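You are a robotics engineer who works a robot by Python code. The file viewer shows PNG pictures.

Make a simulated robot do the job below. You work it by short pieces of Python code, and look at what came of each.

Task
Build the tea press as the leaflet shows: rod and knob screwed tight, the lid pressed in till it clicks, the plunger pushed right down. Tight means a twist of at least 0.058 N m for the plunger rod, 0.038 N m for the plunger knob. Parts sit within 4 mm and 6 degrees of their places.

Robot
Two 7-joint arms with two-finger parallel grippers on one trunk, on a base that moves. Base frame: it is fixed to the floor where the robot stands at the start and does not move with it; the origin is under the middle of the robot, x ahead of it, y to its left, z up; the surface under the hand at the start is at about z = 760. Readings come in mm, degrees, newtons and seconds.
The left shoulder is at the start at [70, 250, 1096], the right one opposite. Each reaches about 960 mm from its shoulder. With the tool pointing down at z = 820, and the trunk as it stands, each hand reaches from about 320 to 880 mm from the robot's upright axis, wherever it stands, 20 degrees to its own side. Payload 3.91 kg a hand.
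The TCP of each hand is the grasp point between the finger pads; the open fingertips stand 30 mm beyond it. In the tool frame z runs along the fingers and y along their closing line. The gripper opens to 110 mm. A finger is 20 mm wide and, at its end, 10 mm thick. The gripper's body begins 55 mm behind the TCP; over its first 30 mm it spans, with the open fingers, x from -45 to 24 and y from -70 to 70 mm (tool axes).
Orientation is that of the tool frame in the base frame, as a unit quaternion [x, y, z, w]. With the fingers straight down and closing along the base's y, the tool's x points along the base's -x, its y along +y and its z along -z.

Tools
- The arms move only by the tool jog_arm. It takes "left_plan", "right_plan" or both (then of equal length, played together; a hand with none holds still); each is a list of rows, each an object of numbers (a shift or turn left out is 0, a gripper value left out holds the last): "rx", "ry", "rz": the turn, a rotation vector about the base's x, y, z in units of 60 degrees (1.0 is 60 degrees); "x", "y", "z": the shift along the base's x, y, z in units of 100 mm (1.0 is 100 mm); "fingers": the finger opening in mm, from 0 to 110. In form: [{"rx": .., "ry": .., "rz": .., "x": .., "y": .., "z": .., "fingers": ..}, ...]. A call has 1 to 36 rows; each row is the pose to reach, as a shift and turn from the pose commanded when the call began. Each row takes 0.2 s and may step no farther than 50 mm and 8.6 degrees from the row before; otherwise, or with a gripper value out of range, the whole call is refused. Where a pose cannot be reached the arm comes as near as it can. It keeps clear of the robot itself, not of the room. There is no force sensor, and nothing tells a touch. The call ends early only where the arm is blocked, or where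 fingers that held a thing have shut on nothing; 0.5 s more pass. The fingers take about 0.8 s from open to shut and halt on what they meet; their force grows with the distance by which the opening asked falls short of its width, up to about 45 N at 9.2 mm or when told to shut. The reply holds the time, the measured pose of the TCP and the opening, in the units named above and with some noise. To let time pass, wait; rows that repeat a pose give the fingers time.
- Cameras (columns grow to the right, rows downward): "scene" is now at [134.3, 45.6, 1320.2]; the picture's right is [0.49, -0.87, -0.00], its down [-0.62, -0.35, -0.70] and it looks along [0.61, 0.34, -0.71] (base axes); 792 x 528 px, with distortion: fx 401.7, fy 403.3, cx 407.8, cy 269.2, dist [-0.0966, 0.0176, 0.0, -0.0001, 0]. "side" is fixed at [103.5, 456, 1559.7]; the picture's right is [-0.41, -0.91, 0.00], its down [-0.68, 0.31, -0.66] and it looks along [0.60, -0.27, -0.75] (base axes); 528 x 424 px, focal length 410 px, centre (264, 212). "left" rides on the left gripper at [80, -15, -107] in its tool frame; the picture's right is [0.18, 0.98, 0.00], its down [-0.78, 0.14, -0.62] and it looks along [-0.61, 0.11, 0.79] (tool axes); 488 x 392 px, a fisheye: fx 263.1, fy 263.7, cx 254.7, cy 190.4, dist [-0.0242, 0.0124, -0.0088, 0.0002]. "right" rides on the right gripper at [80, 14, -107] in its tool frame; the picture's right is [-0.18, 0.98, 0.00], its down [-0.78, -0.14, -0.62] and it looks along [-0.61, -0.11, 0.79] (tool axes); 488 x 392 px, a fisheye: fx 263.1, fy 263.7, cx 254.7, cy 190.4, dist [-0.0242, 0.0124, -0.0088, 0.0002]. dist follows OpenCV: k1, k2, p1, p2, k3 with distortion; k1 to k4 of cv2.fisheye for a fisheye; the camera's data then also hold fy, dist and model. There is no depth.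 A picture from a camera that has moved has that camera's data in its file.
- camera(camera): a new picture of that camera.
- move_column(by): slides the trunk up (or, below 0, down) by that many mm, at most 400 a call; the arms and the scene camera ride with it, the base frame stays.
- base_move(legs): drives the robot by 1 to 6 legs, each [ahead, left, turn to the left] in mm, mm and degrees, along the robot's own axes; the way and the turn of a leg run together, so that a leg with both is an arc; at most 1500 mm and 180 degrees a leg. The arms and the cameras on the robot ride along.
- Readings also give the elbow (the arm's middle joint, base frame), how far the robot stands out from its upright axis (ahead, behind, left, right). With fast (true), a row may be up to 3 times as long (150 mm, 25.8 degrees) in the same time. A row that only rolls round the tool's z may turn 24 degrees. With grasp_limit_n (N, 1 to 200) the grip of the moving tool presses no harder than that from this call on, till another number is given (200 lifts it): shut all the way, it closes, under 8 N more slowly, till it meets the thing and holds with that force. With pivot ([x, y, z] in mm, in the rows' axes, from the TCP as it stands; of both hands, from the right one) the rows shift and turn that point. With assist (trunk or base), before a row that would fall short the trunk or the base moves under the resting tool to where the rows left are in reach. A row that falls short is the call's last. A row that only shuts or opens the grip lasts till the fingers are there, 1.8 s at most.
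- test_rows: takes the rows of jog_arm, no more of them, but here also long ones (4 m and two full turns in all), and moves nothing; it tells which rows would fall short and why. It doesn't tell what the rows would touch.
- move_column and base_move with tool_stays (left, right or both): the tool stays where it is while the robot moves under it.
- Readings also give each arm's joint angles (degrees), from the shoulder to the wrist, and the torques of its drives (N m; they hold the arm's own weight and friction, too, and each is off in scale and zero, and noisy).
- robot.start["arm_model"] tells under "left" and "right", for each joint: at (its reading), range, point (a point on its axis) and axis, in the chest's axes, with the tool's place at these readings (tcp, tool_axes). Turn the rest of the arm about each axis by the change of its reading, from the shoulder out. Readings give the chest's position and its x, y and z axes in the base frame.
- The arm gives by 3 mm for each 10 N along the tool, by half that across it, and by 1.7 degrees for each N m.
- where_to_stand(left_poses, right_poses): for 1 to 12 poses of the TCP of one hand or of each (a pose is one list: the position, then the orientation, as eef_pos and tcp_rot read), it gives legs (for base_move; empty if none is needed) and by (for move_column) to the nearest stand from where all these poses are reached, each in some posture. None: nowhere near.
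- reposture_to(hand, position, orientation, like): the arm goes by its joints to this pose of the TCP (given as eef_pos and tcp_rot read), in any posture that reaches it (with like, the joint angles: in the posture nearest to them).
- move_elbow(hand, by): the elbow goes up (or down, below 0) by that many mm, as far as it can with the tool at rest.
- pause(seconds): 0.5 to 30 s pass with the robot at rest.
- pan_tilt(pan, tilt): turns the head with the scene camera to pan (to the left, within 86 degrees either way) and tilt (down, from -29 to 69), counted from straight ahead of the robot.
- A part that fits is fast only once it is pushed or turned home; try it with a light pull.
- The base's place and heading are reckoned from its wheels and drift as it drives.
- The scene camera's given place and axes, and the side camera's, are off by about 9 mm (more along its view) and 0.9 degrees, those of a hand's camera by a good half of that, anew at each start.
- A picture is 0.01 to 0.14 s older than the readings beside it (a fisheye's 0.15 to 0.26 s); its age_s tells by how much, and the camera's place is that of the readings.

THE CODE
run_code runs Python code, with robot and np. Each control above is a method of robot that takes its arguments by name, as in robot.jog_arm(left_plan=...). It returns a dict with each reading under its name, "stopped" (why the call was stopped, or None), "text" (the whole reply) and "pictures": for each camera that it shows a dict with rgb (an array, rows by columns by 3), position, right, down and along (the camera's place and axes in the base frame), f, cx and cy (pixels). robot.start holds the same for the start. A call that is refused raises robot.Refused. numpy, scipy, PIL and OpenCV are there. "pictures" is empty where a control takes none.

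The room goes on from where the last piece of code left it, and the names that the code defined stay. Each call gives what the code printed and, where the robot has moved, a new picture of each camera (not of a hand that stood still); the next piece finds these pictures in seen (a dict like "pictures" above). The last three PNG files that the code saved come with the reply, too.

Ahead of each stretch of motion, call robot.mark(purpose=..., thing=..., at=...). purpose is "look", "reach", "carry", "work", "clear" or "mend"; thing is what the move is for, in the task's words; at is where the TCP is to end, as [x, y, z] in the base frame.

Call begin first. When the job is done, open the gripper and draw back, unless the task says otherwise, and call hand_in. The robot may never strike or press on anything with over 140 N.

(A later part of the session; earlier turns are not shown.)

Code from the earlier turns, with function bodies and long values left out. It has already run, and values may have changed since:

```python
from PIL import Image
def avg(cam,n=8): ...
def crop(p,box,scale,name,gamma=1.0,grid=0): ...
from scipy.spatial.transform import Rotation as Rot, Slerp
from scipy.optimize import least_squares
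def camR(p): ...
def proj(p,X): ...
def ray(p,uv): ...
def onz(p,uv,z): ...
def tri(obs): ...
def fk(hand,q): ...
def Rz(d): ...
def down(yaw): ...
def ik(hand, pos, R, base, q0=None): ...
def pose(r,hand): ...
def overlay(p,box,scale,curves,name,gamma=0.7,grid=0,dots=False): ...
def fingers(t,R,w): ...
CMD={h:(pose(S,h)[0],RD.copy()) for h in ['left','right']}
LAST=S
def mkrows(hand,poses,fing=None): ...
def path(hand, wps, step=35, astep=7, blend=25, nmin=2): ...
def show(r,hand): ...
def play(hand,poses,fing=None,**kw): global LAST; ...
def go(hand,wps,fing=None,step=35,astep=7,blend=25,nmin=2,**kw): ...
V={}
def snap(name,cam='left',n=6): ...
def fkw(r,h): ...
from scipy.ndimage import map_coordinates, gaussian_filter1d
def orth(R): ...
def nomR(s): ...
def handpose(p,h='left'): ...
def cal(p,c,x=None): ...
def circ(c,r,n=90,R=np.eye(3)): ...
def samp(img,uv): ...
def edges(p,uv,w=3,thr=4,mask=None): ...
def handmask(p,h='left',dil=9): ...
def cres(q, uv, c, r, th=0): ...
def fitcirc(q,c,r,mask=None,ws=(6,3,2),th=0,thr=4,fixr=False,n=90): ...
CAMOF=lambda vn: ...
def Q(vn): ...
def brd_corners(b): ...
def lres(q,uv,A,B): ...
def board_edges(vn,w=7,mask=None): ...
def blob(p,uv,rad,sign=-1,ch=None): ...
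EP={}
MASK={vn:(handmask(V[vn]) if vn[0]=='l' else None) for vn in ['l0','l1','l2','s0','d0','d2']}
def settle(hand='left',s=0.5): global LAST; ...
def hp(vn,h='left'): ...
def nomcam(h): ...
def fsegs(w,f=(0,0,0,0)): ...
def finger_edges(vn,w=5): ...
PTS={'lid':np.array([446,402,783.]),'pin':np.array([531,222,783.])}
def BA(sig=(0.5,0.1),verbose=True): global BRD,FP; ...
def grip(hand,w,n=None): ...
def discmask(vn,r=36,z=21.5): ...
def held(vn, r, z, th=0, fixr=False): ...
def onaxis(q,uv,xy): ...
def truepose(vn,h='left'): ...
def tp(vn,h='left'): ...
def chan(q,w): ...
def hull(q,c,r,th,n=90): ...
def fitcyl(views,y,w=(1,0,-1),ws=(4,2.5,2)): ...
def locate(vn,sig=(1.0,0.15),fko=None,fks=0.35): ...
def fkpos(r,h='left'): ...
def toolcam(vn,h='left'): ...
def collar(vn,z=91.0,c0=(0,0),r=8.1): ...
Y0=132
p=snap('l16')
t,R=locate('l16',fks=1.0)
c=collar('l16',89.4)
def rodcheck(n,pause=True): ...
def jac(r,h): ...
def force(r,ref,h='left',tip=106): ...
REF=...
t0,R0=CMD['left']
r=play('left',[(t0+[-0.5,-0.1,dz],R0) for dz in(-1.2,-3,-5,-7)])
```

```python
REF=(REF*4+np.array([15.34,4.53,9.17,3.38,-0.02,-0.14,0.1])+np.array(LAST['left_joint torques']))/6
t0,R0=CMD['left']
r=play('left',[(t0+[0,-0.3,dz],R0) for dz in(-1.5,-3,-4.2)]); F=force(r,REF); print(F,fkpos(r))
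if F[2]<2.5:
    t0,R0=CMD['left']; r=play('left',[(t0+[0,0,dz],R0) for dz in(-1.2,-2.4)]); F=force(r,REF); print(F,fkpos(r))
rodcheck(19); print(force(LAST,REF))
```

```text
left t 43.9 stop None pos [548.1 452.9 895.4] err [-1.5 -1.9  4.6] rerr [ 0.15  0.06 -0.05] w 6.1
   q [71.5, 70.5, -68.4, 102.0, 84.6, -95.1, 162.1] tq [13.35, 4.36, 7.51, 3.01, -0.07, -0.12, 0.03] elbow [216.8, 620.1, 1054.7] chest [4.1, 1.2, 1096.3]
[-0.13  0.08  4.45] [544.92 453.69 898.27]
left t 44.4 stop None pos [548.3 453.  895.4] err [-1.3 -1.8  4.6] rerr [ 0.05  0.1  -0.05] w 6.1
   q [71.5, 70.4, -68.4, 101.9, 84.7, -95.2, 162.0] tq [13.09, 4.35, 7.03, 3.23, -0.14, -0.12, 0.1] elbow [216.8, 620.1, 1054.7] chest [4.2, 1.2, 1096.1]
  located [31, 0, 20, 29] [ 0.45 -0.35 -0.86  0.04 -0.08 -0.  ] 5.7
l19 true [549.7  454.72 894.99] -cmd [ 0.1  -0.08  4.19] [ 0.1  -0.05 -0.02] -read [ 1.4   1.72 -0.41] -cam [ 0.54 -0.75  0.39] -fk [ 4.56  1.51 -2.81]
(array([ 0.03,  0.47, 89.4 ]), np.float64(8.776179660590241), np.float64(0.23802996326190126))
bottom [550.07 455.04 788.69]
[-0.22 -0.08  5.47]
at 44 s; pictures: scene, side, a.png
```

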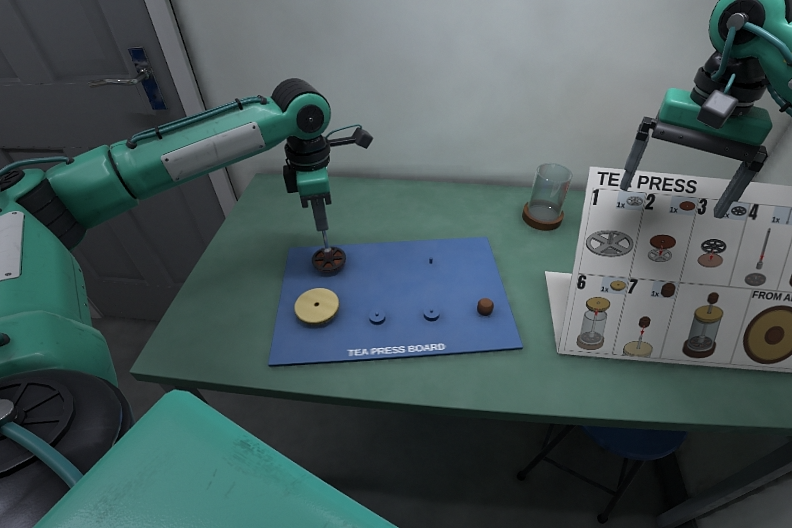

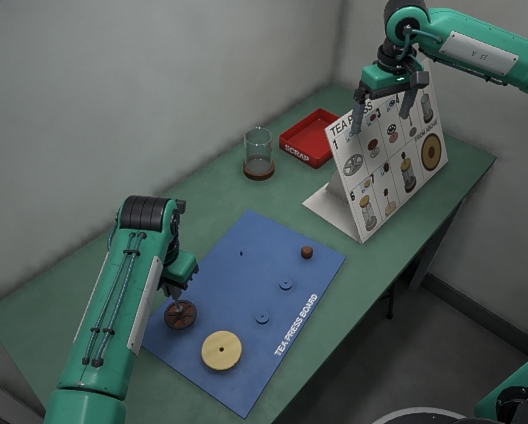

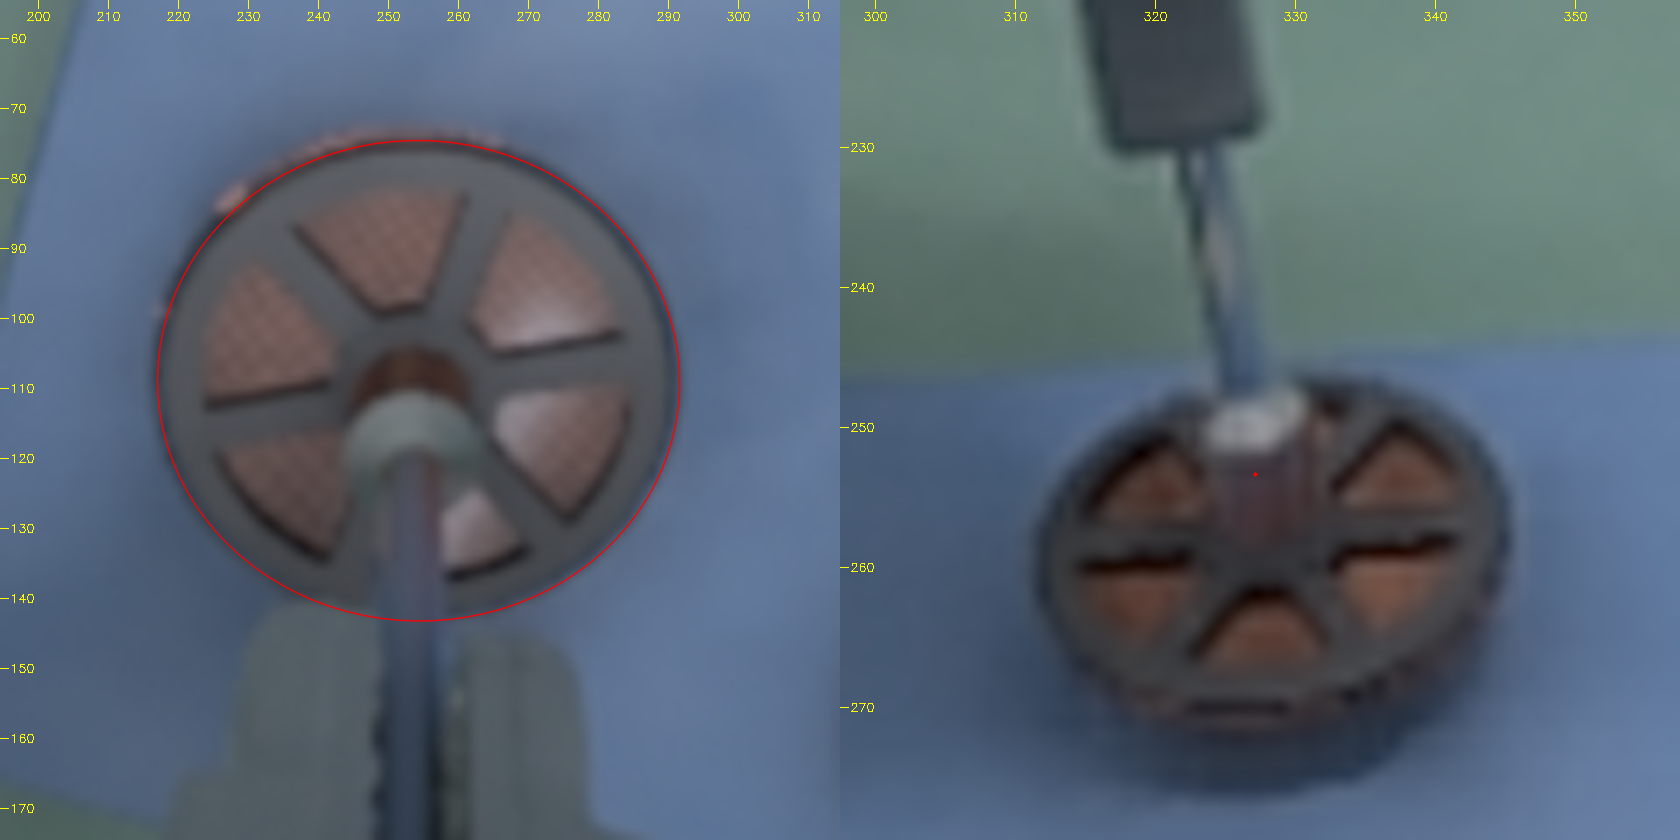

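```python
robot.mark(purpose='work',thing='plunger rod',at=[549.4,454.6,891])
def turn(hand,deg,dz=0,per=8,dxy=(0,0),fing=None,**kw):
    t0,R0=CMD[hand]; n=int(np.ceil(abs(deg)/per))
    ps=[(t0+np.array([dxy[0],dxy[1],dz])*k/n,Rz(deg*k/n)@R0) for k in range(1,n+1)]
    return play(hand,ps,fing,**kw)
t0,R0=CMD['left']
print(robot.test_rows(left_plan=[dict(rz=-k*20/60) for k in range(1,17)])['text'])
r=turn('left',-160,-1.0); print(force(r,REF),fkpos(r))
rodcheck(20); print(force(LAST,REF))
```

```text
every row is in reach
left t 48.9 stop None pos [549.1 453.  894.2] err [-0.5 -1.8  4.4] rerr [-0.17 -0.19  0.12] w 6.1
   q [73.5, 70.7, -71.1, 102.1, 85.4, -93.9, 2.4] tq [12.08, 4.65, 6.24, 2.55, -0.36, -0.81, 0.11] elbow [213.1, 619.9, 1062.8] chest [4.0, 0.8, 1096.3]
[ 1.32 -1.76  6.5 ] [545.08 451.01 897.17]
left t 49.4 stop None pos [549.1 452.9 894.2] err [-0.5 -1.9  4.4] rerr [-0.25 -0.06 -0.13] w 6.1
   q [73.5, 70.7, -71.1, 102.1, 85.4, -94.0, 2.2] tq [11.27, 4.91, 5.98, 2.83, -0.42, -0.58, 0.13] elbow [213.1, 619.9, 1062.8] chest [4.1, 0.9, 1096.3]
  located [39, 18, 13, 18] [ 0.53 -0.3  -0.46  0.1   0.03 -0.  ] 2.8
l20 true [548.95 453.21 894.76] -cmd [-0.65 -1.59  4.96] [-0.21 -0.08 -0.19] -read [-0.15  0.31  0.56] -cam [-0.5   0.8   0.02] -fk [ 4.12  1.9  -2.31]
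(array([-0.26, -0.24, 89.4 ]), np.float64(8.591159347136152), np.float64(0.27770072221332803))
bottom [548.86 452.6  788.46]
[ 0.6  -1.59  7.92]
at 49 s; pictures: scene, left, side, a.png
```

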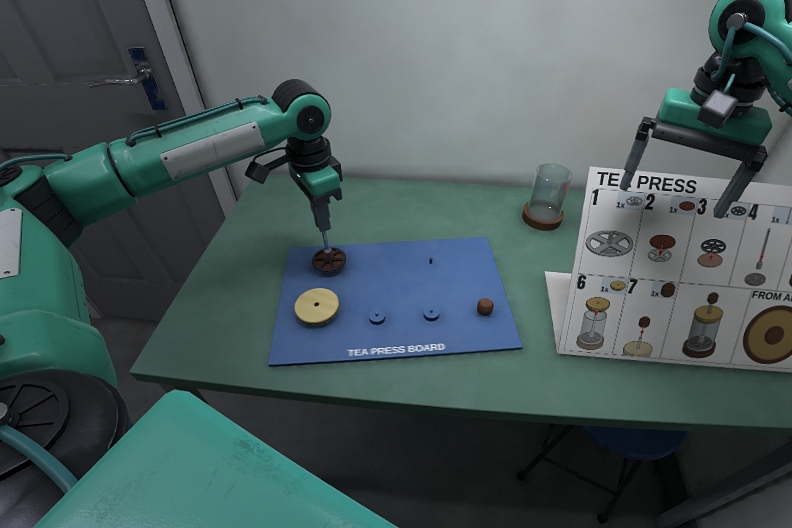

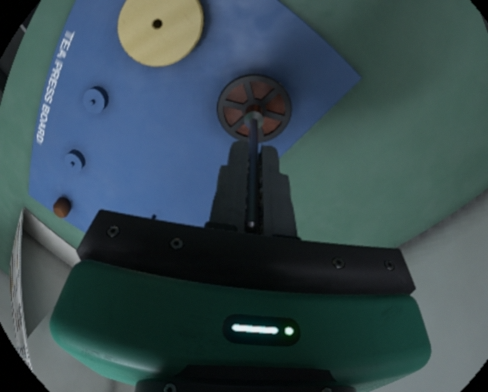

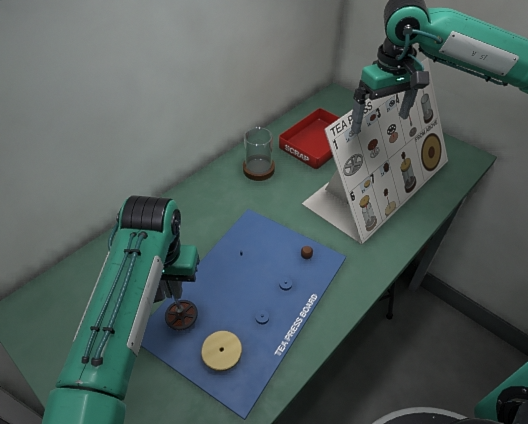

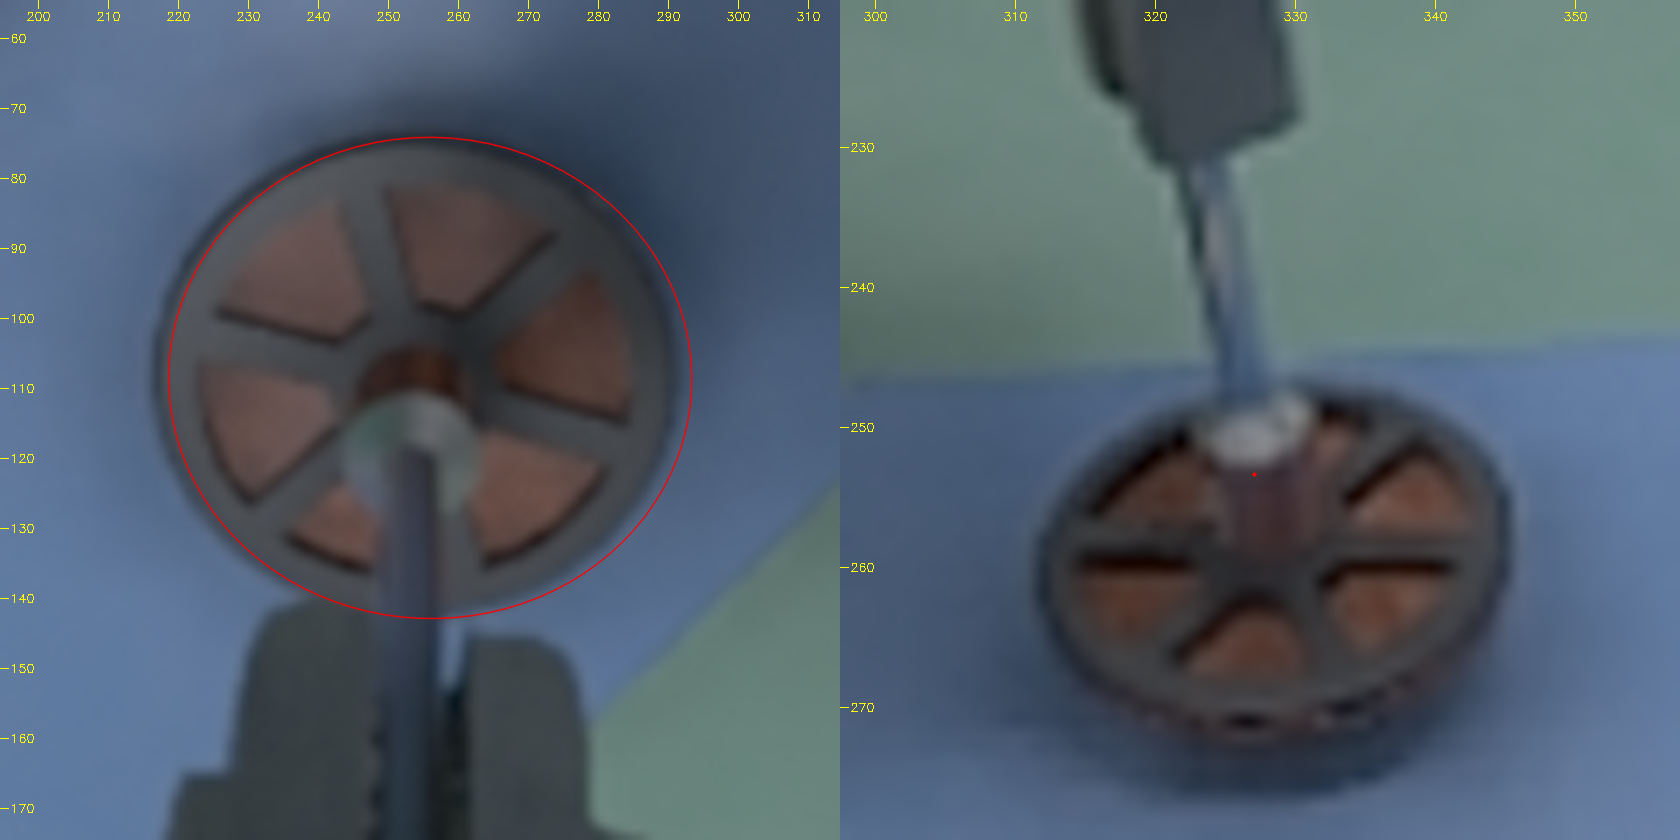

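```python
def spokes(vn,c=None,z=784,rs=(15,23),q=None):
    q=Q(vn) if q is None else q; c=np.array([549.4,454.2] if c is None else c[:2]); a=np.radians(np.arange(0,360,2.)); tot=0; m=MASK.get(vn); A=[];B=[]
    for rr in np.linspace(rs[0],rs[1],5):
        uv=proj(q,np.c_[c[0]+rr*np.cos(a),c[1]+rr*np.sin(a),z+0*a]); s=samp(q['rgb'].astype(float),uv); v=(s[:,0]-s[:,2])/(s.sum(1)+20)
        A.append(np.c_[np.cos(6*a),np.sin(6*a),np.ones_like(a),np.cos(a),np.sin(a)]); B.append(v)
    x=np.linalg.lstsq(np.vstack(A),np.concatenate(B),rcond=None)[0]
    return round(np.degrees(np.arctan2(-x[1],-x[0]))/6%60,1),round(np.hypot(x[0],x[1]),3)
print([spokes(v) for v in ['l16','l17','l18','l19','l20']])
r=turn('left',-164,-0.8,dxy=(0.2,1.0)); print(force(r,REF),fkpos(r))
rodcheck(21); print(force(LAST,REF),spokes('l21'))
```

```text
[(np.float64(5.9), np.float64(0.047)), (np.float64(5.2), np.float64(0.051)), (np.float64(4.8), np.float64(0.055)), (np.float64(4.8), np.float64(0.057)), (np.float64(54.8), np.float64(0.065))]
left t 53.9 stop None pos [549.7 455.1 893.3] err [-0.1 -0.7  4.3] rerr [-0.09  0.24  0.18] w 6.1
   q [75.0, 70.8, -73.0, 101.7, 85.8, -93.8, -161.8] tq [12.69, 2.94, 7.45, 2.59, -0.04, -0.07, 0.16] elbow [215.0, 621.4, 1065.4] chest [4.1, 1.1, 1096.8]
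[-0.29  0.4   5.4 ] [545.11 453.76 897.12]
left t 54.4 stop None pos [549.8 455.1 893.3] err [-0.  -0.7  4.3] rerr [-0.09  0.24  0.07] w 6.1
   q [75.0, 70.8, -73.0, 101.7, 85.8, -93.8, -161.9] tq [12.85, 3.39, 7.14, 3.34, -0.12, -0.03, 0.11] elbow [215.0, 621.4, 1065.4] chest [4.2, 1.2, 1096.8]
  located [31, 0, 21, 17] [-0.43  0.41  0.96  0.02 -0.1  -0.1 ] 3.6
l21 true [550.13 455.23 894.08] -cmd [ 0.33 -0.57  5.08] [0.02 0.19 0.18] -read [0.33 0.13 0.78] -cam [-0.85  0.7  -0.53] -fk [ 4.99  1.33 -2.94]
(array([ 0.39, -0.07, 89.4 ]), np.float64(8.203086214705111), np.float64(0.17909625904312712))
bottom [549.93 455.53 787.78]
[-0.46  0.28  5.77] (np.float64(51.8), np.float64(0.075))
at 54 s; pictures: scene, left, side, a.png
```

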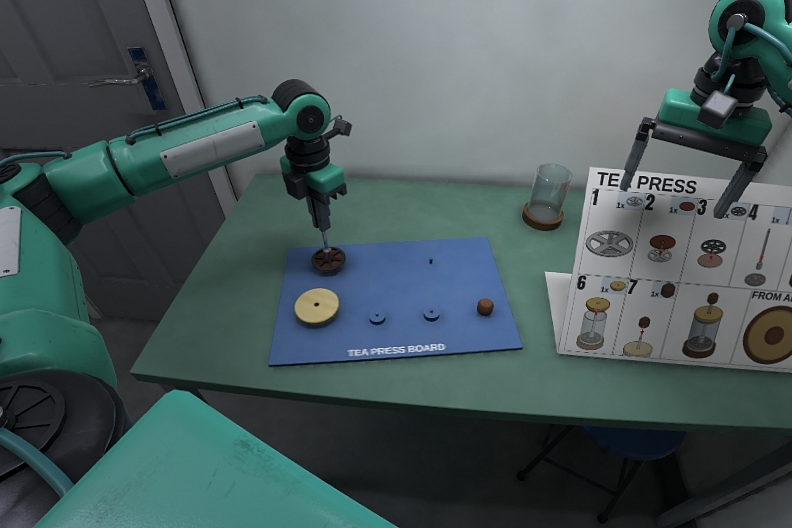

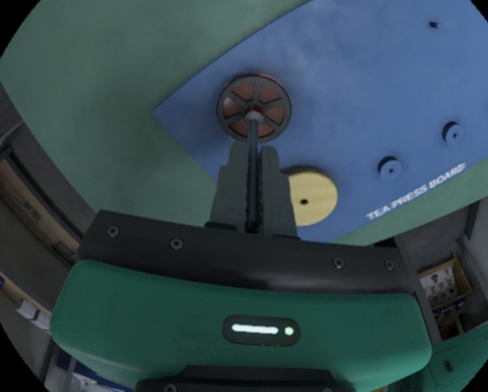

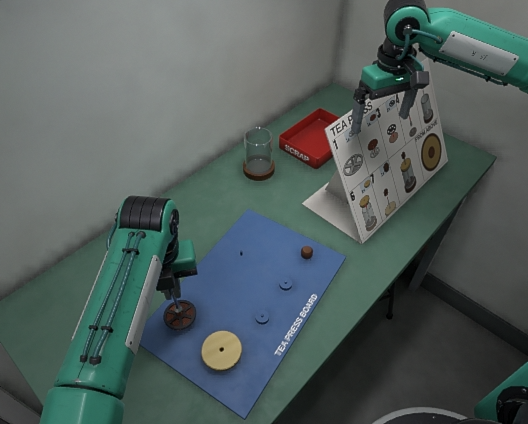

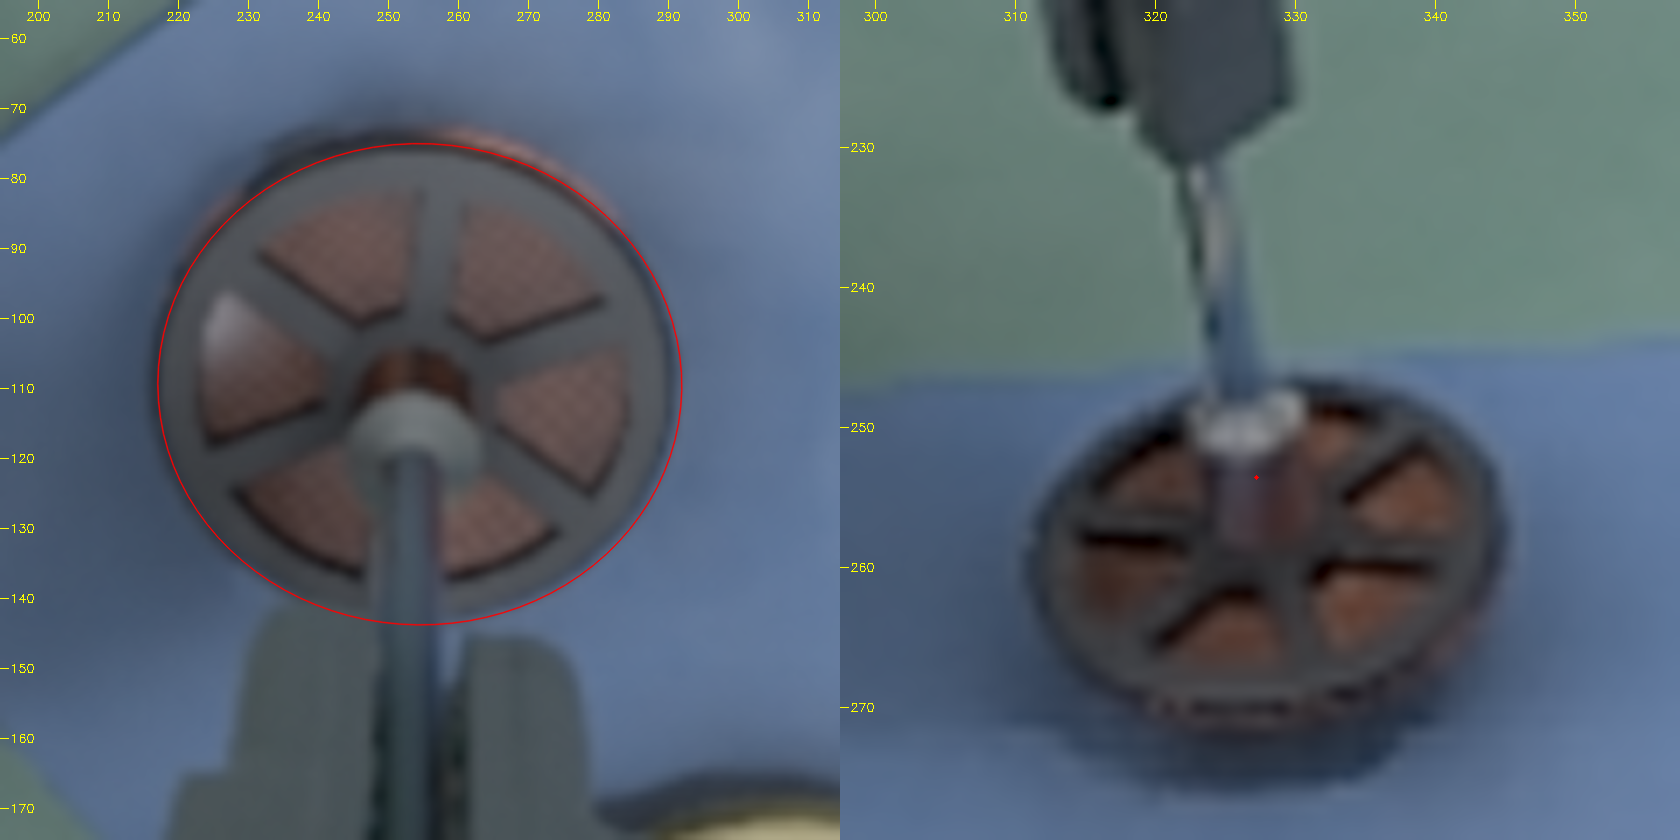

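```python
def rewind(hand,deg,dz,w):
    t0,R0=CMD[hand]; t1=t0+[0,0,dz]; n=int(np.ceil(abs(deg)/22))
    ps=[(t1,R0)]*2+[(t1,Rz(deg*k/n)@R0) for k in range(1,n+1)]
    return play(hand,ps,w)
r=rewind('left',324,2.5,22); print(force(r,REF),fkpos(r))
snap('s22','scene'); snap('d22','side')
r=grip('left',0,25); print(force(r,REF),fkpos(r))
rodcheck(22,False); print(spokes('l22'))
crop(V['l22'],(200,90,310,245),5,'b.png',0.7,10)
```

```text
left t 58.2 stop None pos [549.5 455.  893.1] err [-0.3 -0.8  1.6] rerr [-0.21  0.09 -0.01] w 22.1
   q [72.0, 70.7, -68.9, 101.9, 85.1, -94.9, 162.0] tq [14.99, 4.83, 8.99, 3.38, 0.01, -0.18, 0.16] elbow [213.8, 619.7, 1056.0] chest [4.3, 2.2, 1094.7]
[0.22 0.21 0.46] [544.61 455.3  897.08]
left t 59.3 stop None pos [548.5 455.  892.8] err [-1.3 -0.8  1.3] rerr [-0.26 -0.01  0.2 ] w 6.0
   q [71.8, 70.7, -68.9, 102.0, 85.0, -94.7, 162.1] tq [15.42, 5.22, 9.56, 3.94, -0.11, -0.1, 0.06] elbow [215.0, 621.2, 1057.7] chest [4.3, 2.3, 1094.7]
[-0.15  0.04 -0.69] [544.38 454.77 895.38]
  located [31, 0, 20, 30] [ 0.11 -0.17 -0.69  0.08  0.04 -0.03] 3.4
l22 true [549.55 455.37 893.01] -cmd [-0.25 -0.43  1.51] [-0.31 -0.05  0.16] -read [1.05 0.37 0.21] -cam [ 0.44 -0.6   0.32] -fk [ 5.17  0.6  -2.38]
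(array([-1.31, -0.41, 89.4 ]), np.float64(8.58097370744837), np.float64(0.22982151731821654))
bottom [549.93 454.92 786.71]
(np.float64(53.9), np.float64(0.047))
at 59 s; pictures: scene, left, side, a.png, b.png
```

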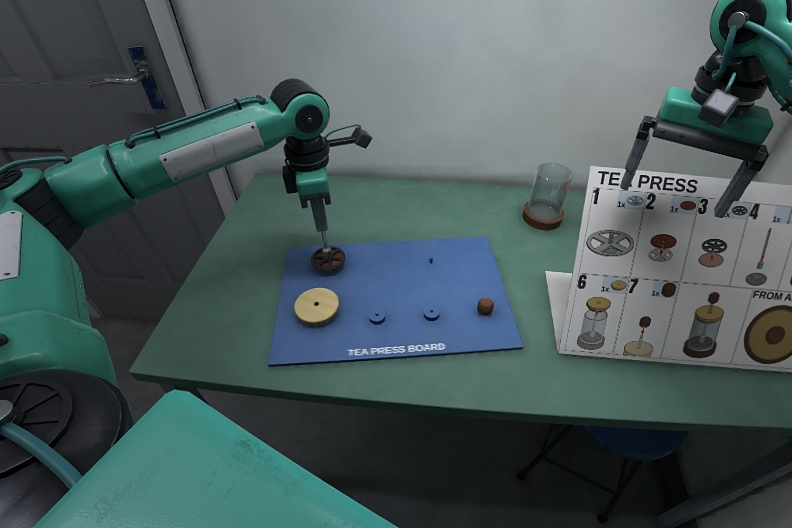

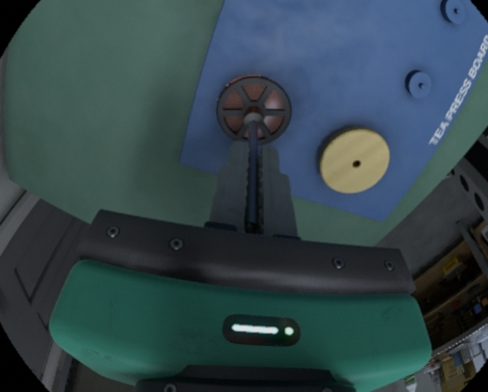

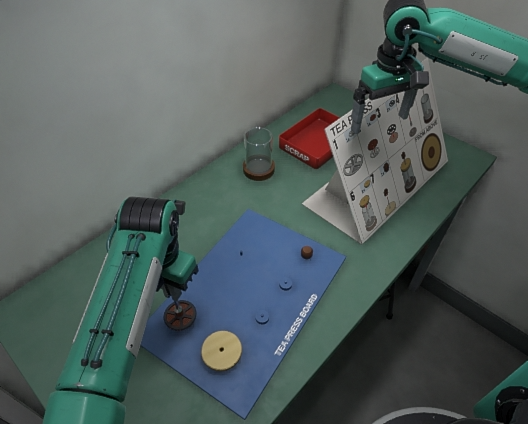

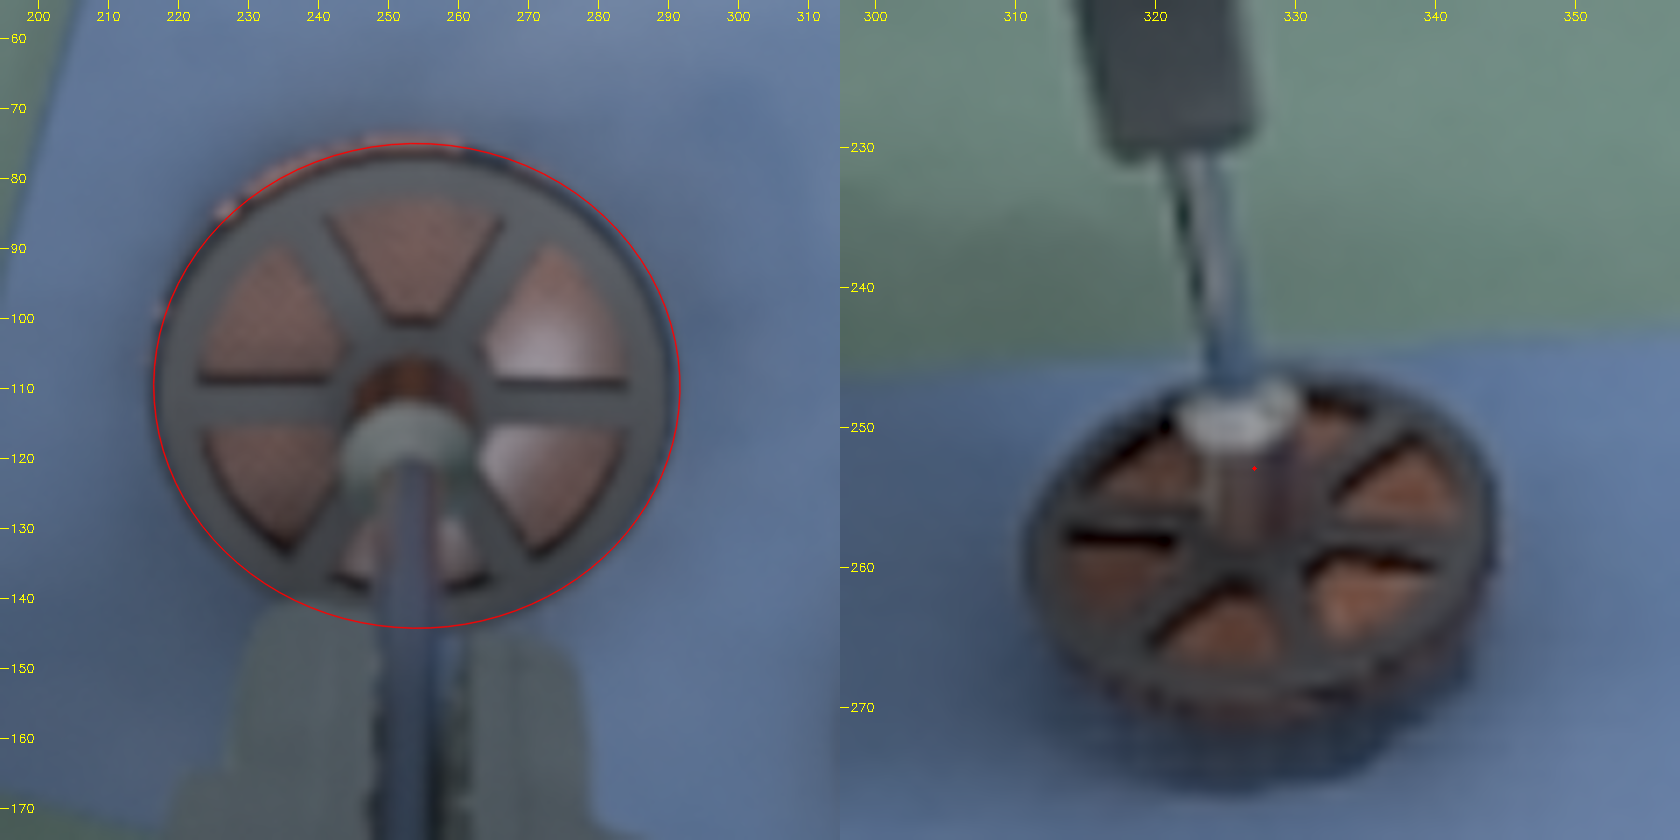

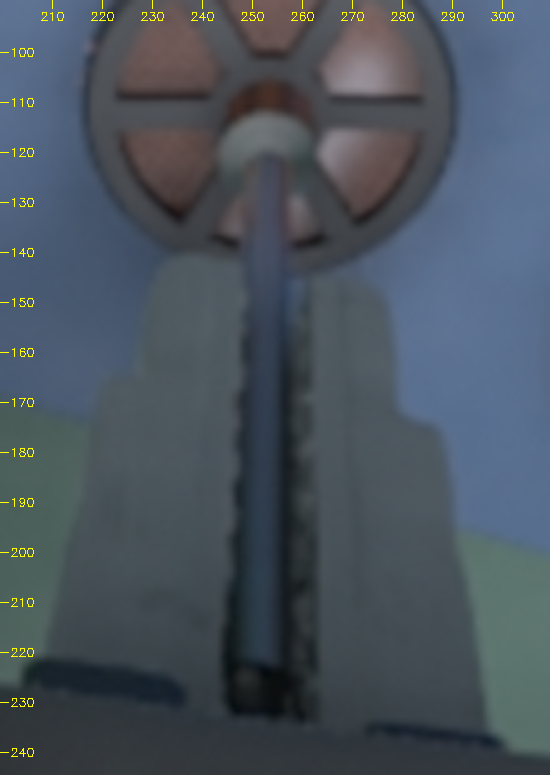

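```python
def screw(hand,deg,axis,off,pre,dz,per=8.2,**kw):
    t0,R0=CMD[hand]; n=int(np.ceil(abs(deg)/per)); off=np.array([off[0],off[1],0.]); a0=t0+R0@off; ps=[]
    for k in range(1,n+1):
        R=Rz(deg*k/n)@R0; b=min(1,k/5); a=a0.copy(); a[:2]=(1-b)*a0[:2]+b*np.array(axis); a[2]+=pre*min(1,k/2)+dz*k/n
        ps.append((a-R@off,R))
    return play(hand,ps,None,**kw)
r=screw('left',-162,(549.7,455.4),(-0.9,0),-2.3,-0.7); print(force(r,REF),fkpos(r))
snap('s23','scene'); snap('d23','side'); print(spokes('s22'),spokes('s23'),spokes('d22'),spokes('d23'))
if abs((spokes('d23')[0]-spokes('d22')[0]+30)%60-30)<8:
    r=screw('left',-162,(549.7,455.4),(-0.9,0),0,-0.7); print(force(r,REF),fkpos(r))
rodcheck(24); print(force(LAST,REF),spokes('l24'))
```

```text
left t 63.8 stop None pos [548.1 454.4 892. ] err [-0.82 -1.45  3.5 ] rerr [-0.16  0.28 -0.27] w 6.0
   q [73.6, 70.7, -71.4, 101.7, 85.6, -94.0, -0.3] tq [12.82, 4.09, 6.59, 3.33, -0.36, 0.05, 0.1] elbow [215.5, 623.2, 1058.1] chest [3.4, 0.5, 1096.3]
[-1.06 -0.32  6.95] [544.38 452.66 895.8 ]
(np.float64(50.0), np.float64(0.075)) (np.float64(46.2), np.float64(0.088)) (np.float64(50.6), np.float64(0.072)) (np.float64(47.6), np.float64(0.077))
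left t 68.1 stop None pos [548.4 454.3 891.6] err [-2.18 -0.91  3.8 ] rerr [ 0.11 -0.01 -0.06] w 6.0
   q [74.9, 70.8, -72.9, 102.0, 85.5, -93.8, -161.7] tq [12.53, 3.67, 7.26, 3.86, 0.15, -0.15, 0.09] elbow [216.6, 622.0, 1061.9] chest [3.6, 0.8, 1095.8]
[0.37 0.81 5.22] [544.21 452.54 895.86]
left t 68.6 stop None pos [548.2 454.4 891.6] err [-2.38 -0.81  3.8 ] rerr [ 0.11 -0.01 -0.17] w 6.0
   q [74.8, 70.8, -72.8, 102.1, 85.5, -93.7, -161.7] tq [12.57, 3.87, 6.8, 3.76, 0.08, -0.3, 0.02] elbow [216.7, 621.3, 1062.6] chest [3.6, 0.9, 1095.9]
  located [30, 0, 21, 17] [ 0.14  0.48  0.38  0.09 -0.04 -0.05] 6.1
l24 true [549.63 454.25 892.43] -cmd [-0.95 -0.96  4.63] [ 0.25 -0.13 -0.02] -read [ 1.43 -0.15  0.83] -cam [-0.44 -0.03 -0.13] -fk [ 5.5   2.33 -3.43]
(array([-1.14, -0.07, 89.4 ]), np.float64(8.660852169210061), np.float64(0.1441694639642251))
bottom [550.03 454.99 786.13]
[0.67 0.37 5.71] (np.float64(47.3), np.float64(0.068))
at 69 s; pictures: scene, left, side, a.png
```

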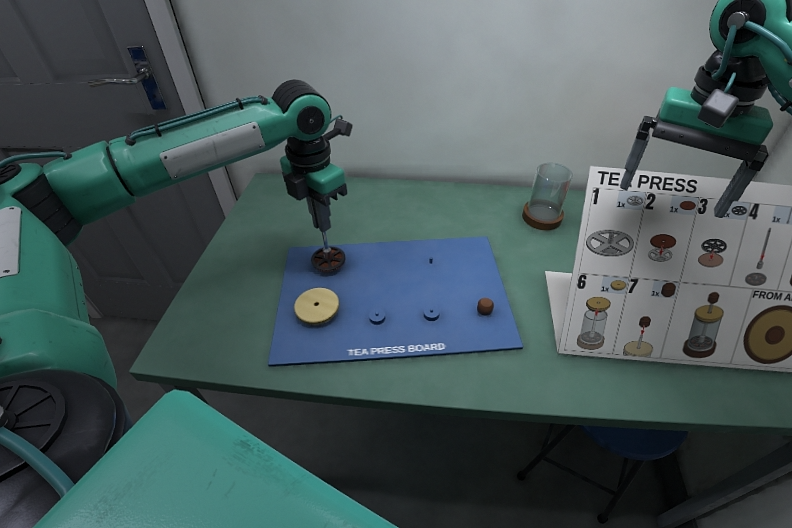

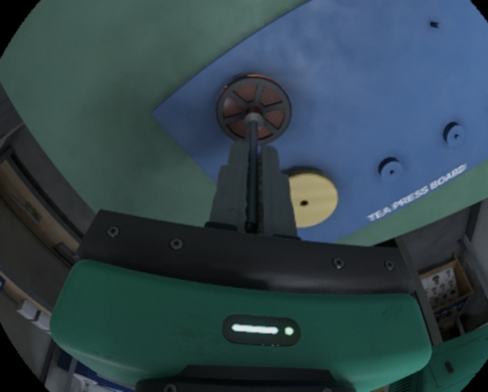

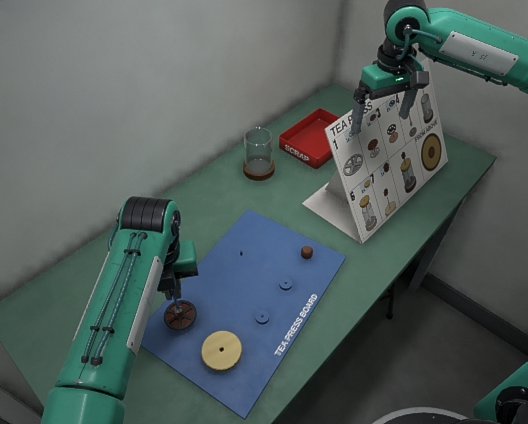

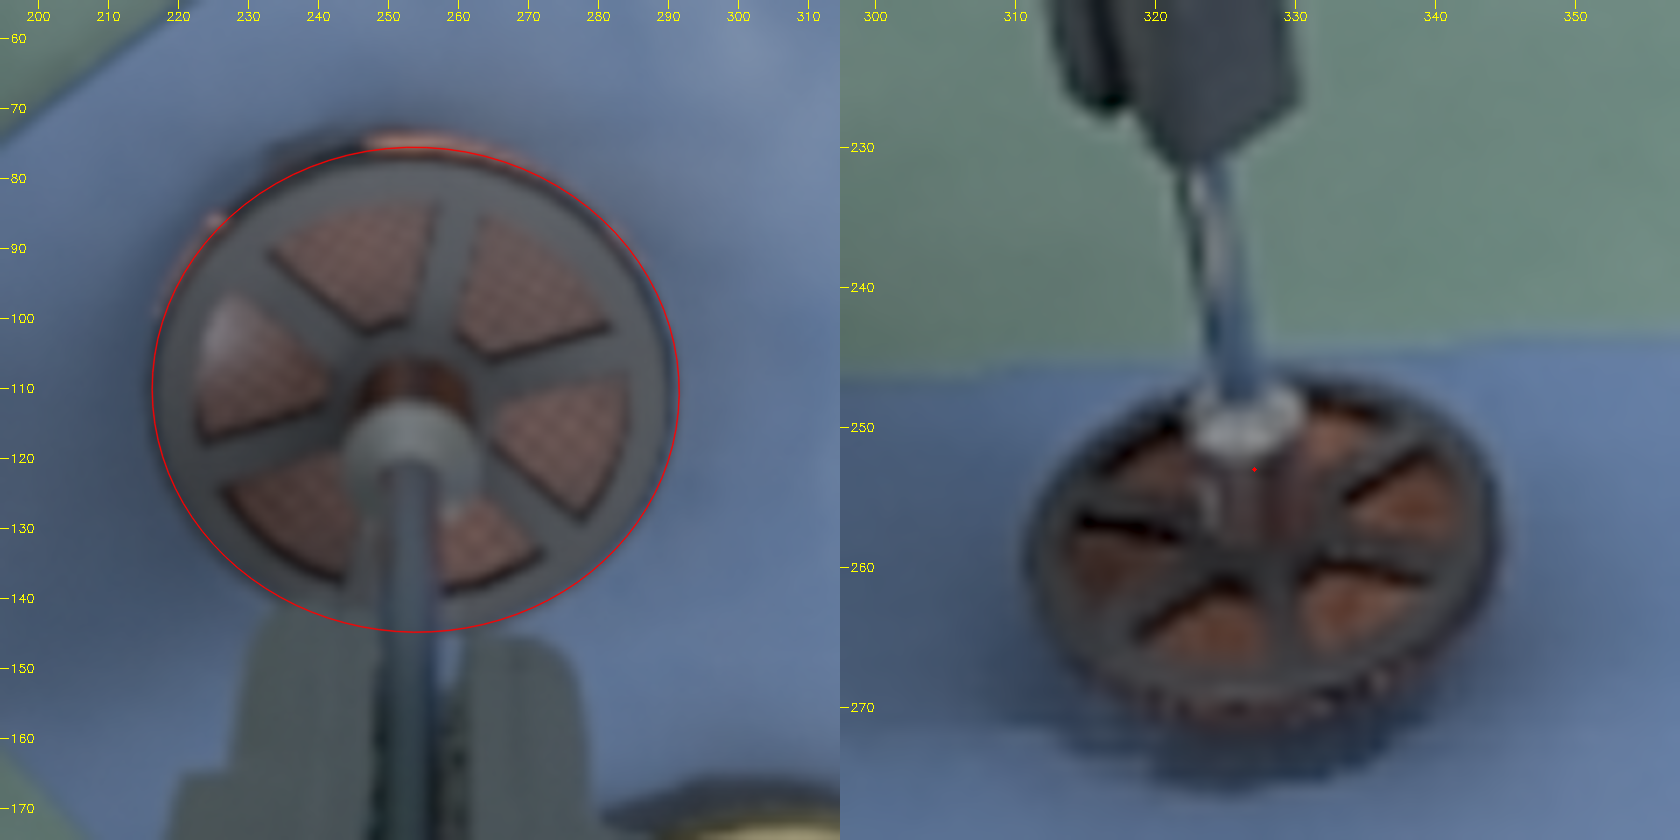

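```python
def rewind(hand,deg,dz,w,xy=None):
    t0,R0=CMD[hand]; t1=t0+[0,0,dz]; n=int(np.ceil(abs(deg)/22)); t2=t1.copy()
    if xy is not None: t2[:2]=xy
    ps=[(t1,R0),(t2,R0)]+[(t2,Rz(deg*k/n)@R0) for k in range(1,n+1)]
    return play(hand,ps,w)
def shoulder(vn):
    # picture row of the collar's top edge and of the rod's upper shoulder
    g=V[vn]['rgb'].astype(float); out=[]
    for (u0,u1,v0,v1) in [(251,256,107,117),(250,255,213,229)]:
        pr=g[v0:v1,u0:u1].mean(1); s=np.arange(0,v1-v0-1,.05)
        d=np.linalg.norm(np.stack([gaussian_filter1d(map_coordinates(pr[:,k],[s],order=3,mode='nearest'),8,order=1,mode='nearest') for k in range(3)]),axis=0); out.append(v0+s[d.argmax()])
    return np.array(out)
def rodoff(vn):
    q=cal(nomcam('left'),'left'); f=lambda x:proj(q,[[8.05+x[0],-1.5,89.4+x[1]],[3.5+x[0],-.6,-28+x[1]]])[:,1]
    d=shoulder(vn)-shoulder('l15'); return least_squares(lambda x:f(x)-f([0,0])-d,[0,0]).x
print([(v,shoulder(v),rodoff(v)) for v in ['l17','l19','l20','l21','l22','l24']])
r=rewind('left',324,2.6,22,(549.5,455.5)); snap('s25','scene'); snap('d25','side')
r=grip('left',0,25); rodcheck(25,False); o=rodoff('l25'); print('offset',o)
ox=float(np.clip(o[0]+0.1,-1.5,1.5))
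r=screw('left',-162,(549.7,455.4),(ox,0),-2.3,-0.55); print(force(r,REF),fkpos(r))
snap('d26','side'); print(spokes('d25'),spokes('d26'))
if abs((spokes('d26')[0]-spokes('d25')[0]+30)%60-30)<8 and r['left_joint torques'][6]>-0.04:
    r=screw('left',-162,(549.7,455.4),(ox,0),0,-0.55); print(force(r,REF),fkpos(r))
rodcheck(27); print(force(LAST,REF),spokes('l27'),rodoff('l27'))
```

```text
[('l17', array([110.65, 220.2 ]), array([ 0.05, -0.02])), ('l19', array([110.6, 220.2]), array([ 0.13, -0.09])), ('l20', array([110.65, 221.35]), array([ 0.5 , -1.19])), ('l21', array([110.6 , 220.15]), array([ 0.11, -0.04])), ('l22', array([112.1, 222.1]), array([-1.3 ,  0.14])), ('l24', array([112.1 , 222.15]), array([-1.28,  0.09]))]
left t 72.3 stop None pos [549.2 455.6 891.3] err [-0.3  0.1  0.9] rerr [-0.31  0.14 -0.05] w 22.4
   q [70.4, 70.5, -67.6, 101.9, 84.6, -94.8, 161.8] tq [15.23, 5.19, 8.87, 3.84, -0.14, -0.1, 0.09] elbow [216.8, 621.8, 1054.6] chest [4.0, 1.3, 1097.1]
left t 73.5 stop None pos [547.7 455.1 891.6] err [-1.8 -0.4  1.2] rerr [-0.36  0.04 -0.16] w 6.4
   q [70.4, 70.5, -67.6, 101.9, 84.6, -94.7, 161.8] tq [14.9, 5.7, 8.28, 4.05, -0.09, -0.11, 0.05] elbow [216.8, 621.8, 1054.6] chest [3.9, 1.2, 1097.1]
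  located [31, 0, 20, 29] [-0.55  0.18 -0.01  0.09 -0.09 -0.  ] 6.1
l25 true [549.8  454.84 891.88] -cmd [ 0.3  -0.66  1.48] [-0.3  -0.07 -0.12] -read [ 2.1  -0.26  0.28] -cam [ 0.51  0.57 -0.01] -fk [ 5.3   1.49 -2.92]
(array([-2.02, -0.42, 89.4 ]), np.float64(8.641876377053844), np.float64(0.4017895724155397))
bottom [550.22 454.4  785.58]
offset [-1.84 -0.29]
left t 78.0 stop None pos [547.1 454.8 890.4] err [-1.3  -1.35  2.85] rerr [-0.06 -0.22 -0.13] w 6.4
   q [73.2, 71.1, -71.3, 102.6, 85.2, -93.6, 0.2] tq [11.78, 4.66, 6.77, 3.79, 0.17, -0.41, 0.21] elbow [211.8, 621.1, 1059.5] chest [3.7, 1.0, 1096.6]
[1.17 0.34 5.91] [541.54 452.06 893.99]
(np.float64(46.3), np.float64(0.074)) (np.float64(41.5), np.float64(0.067))
left t 82.3 stop None pos [549.3 455.  889.7] err [-1.87 -0.09  2.7 ] rerr [0.35 0.08 0.18] w 6.4
   q [74.7, 70.7, -73.0, 101.9, 85.3, -93.5, -161.5] tq [12.3, 3.38, 7.21, 4.22, 0.33, 0.0, 0.03] elbow [216.3, 620.2, 1062.0] chest [3.7, 1.0, 1096.8]
[0.25 1.58 5.59] [545.05 452.6  894.44]
left t 82.8 stop None pos [549.1 455.  889.7] err [-2.07 -0.09  2.7 ] rerr [ 0.23 -0.02  0.18] w 6.4
   q [74.7, 70.7, -73.0, 102.0, 85.2, -93.4, -161.5] tq [12.84, 2.53, 6.43, 3.67, 0.25, 0.0, 0.12] elbow [216.3, 620.2, 1062.0] chest [3.6, 1.1, 1096.8]
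  located [29, 0, 21, 17] [-0.23 -0.39 -0.77  0.11 -0.01 -0.07] 6.4
l27 true [549.92 454.16 890.98] -cmd [-1.25 -0.92  3.98] [ 0.28 -0.07  0.18] -read [ 0.82 -0.84  1.28] -cam [1.01 0.22 0.21] -fk [ 4.76  1.93 -3.52]
(array([-2.35,  0.25, 89.4 ]), np.float64(9.027538421584977), np.float64(0.32078631305148253))
bottom [550.21 454.95 784.69]
[0.03 1.41 6.77] (np.float64(38.7), np.float64(0.061)) [-1.86 -0.24]
at 83 s; pictures: scene, side, a.png
```

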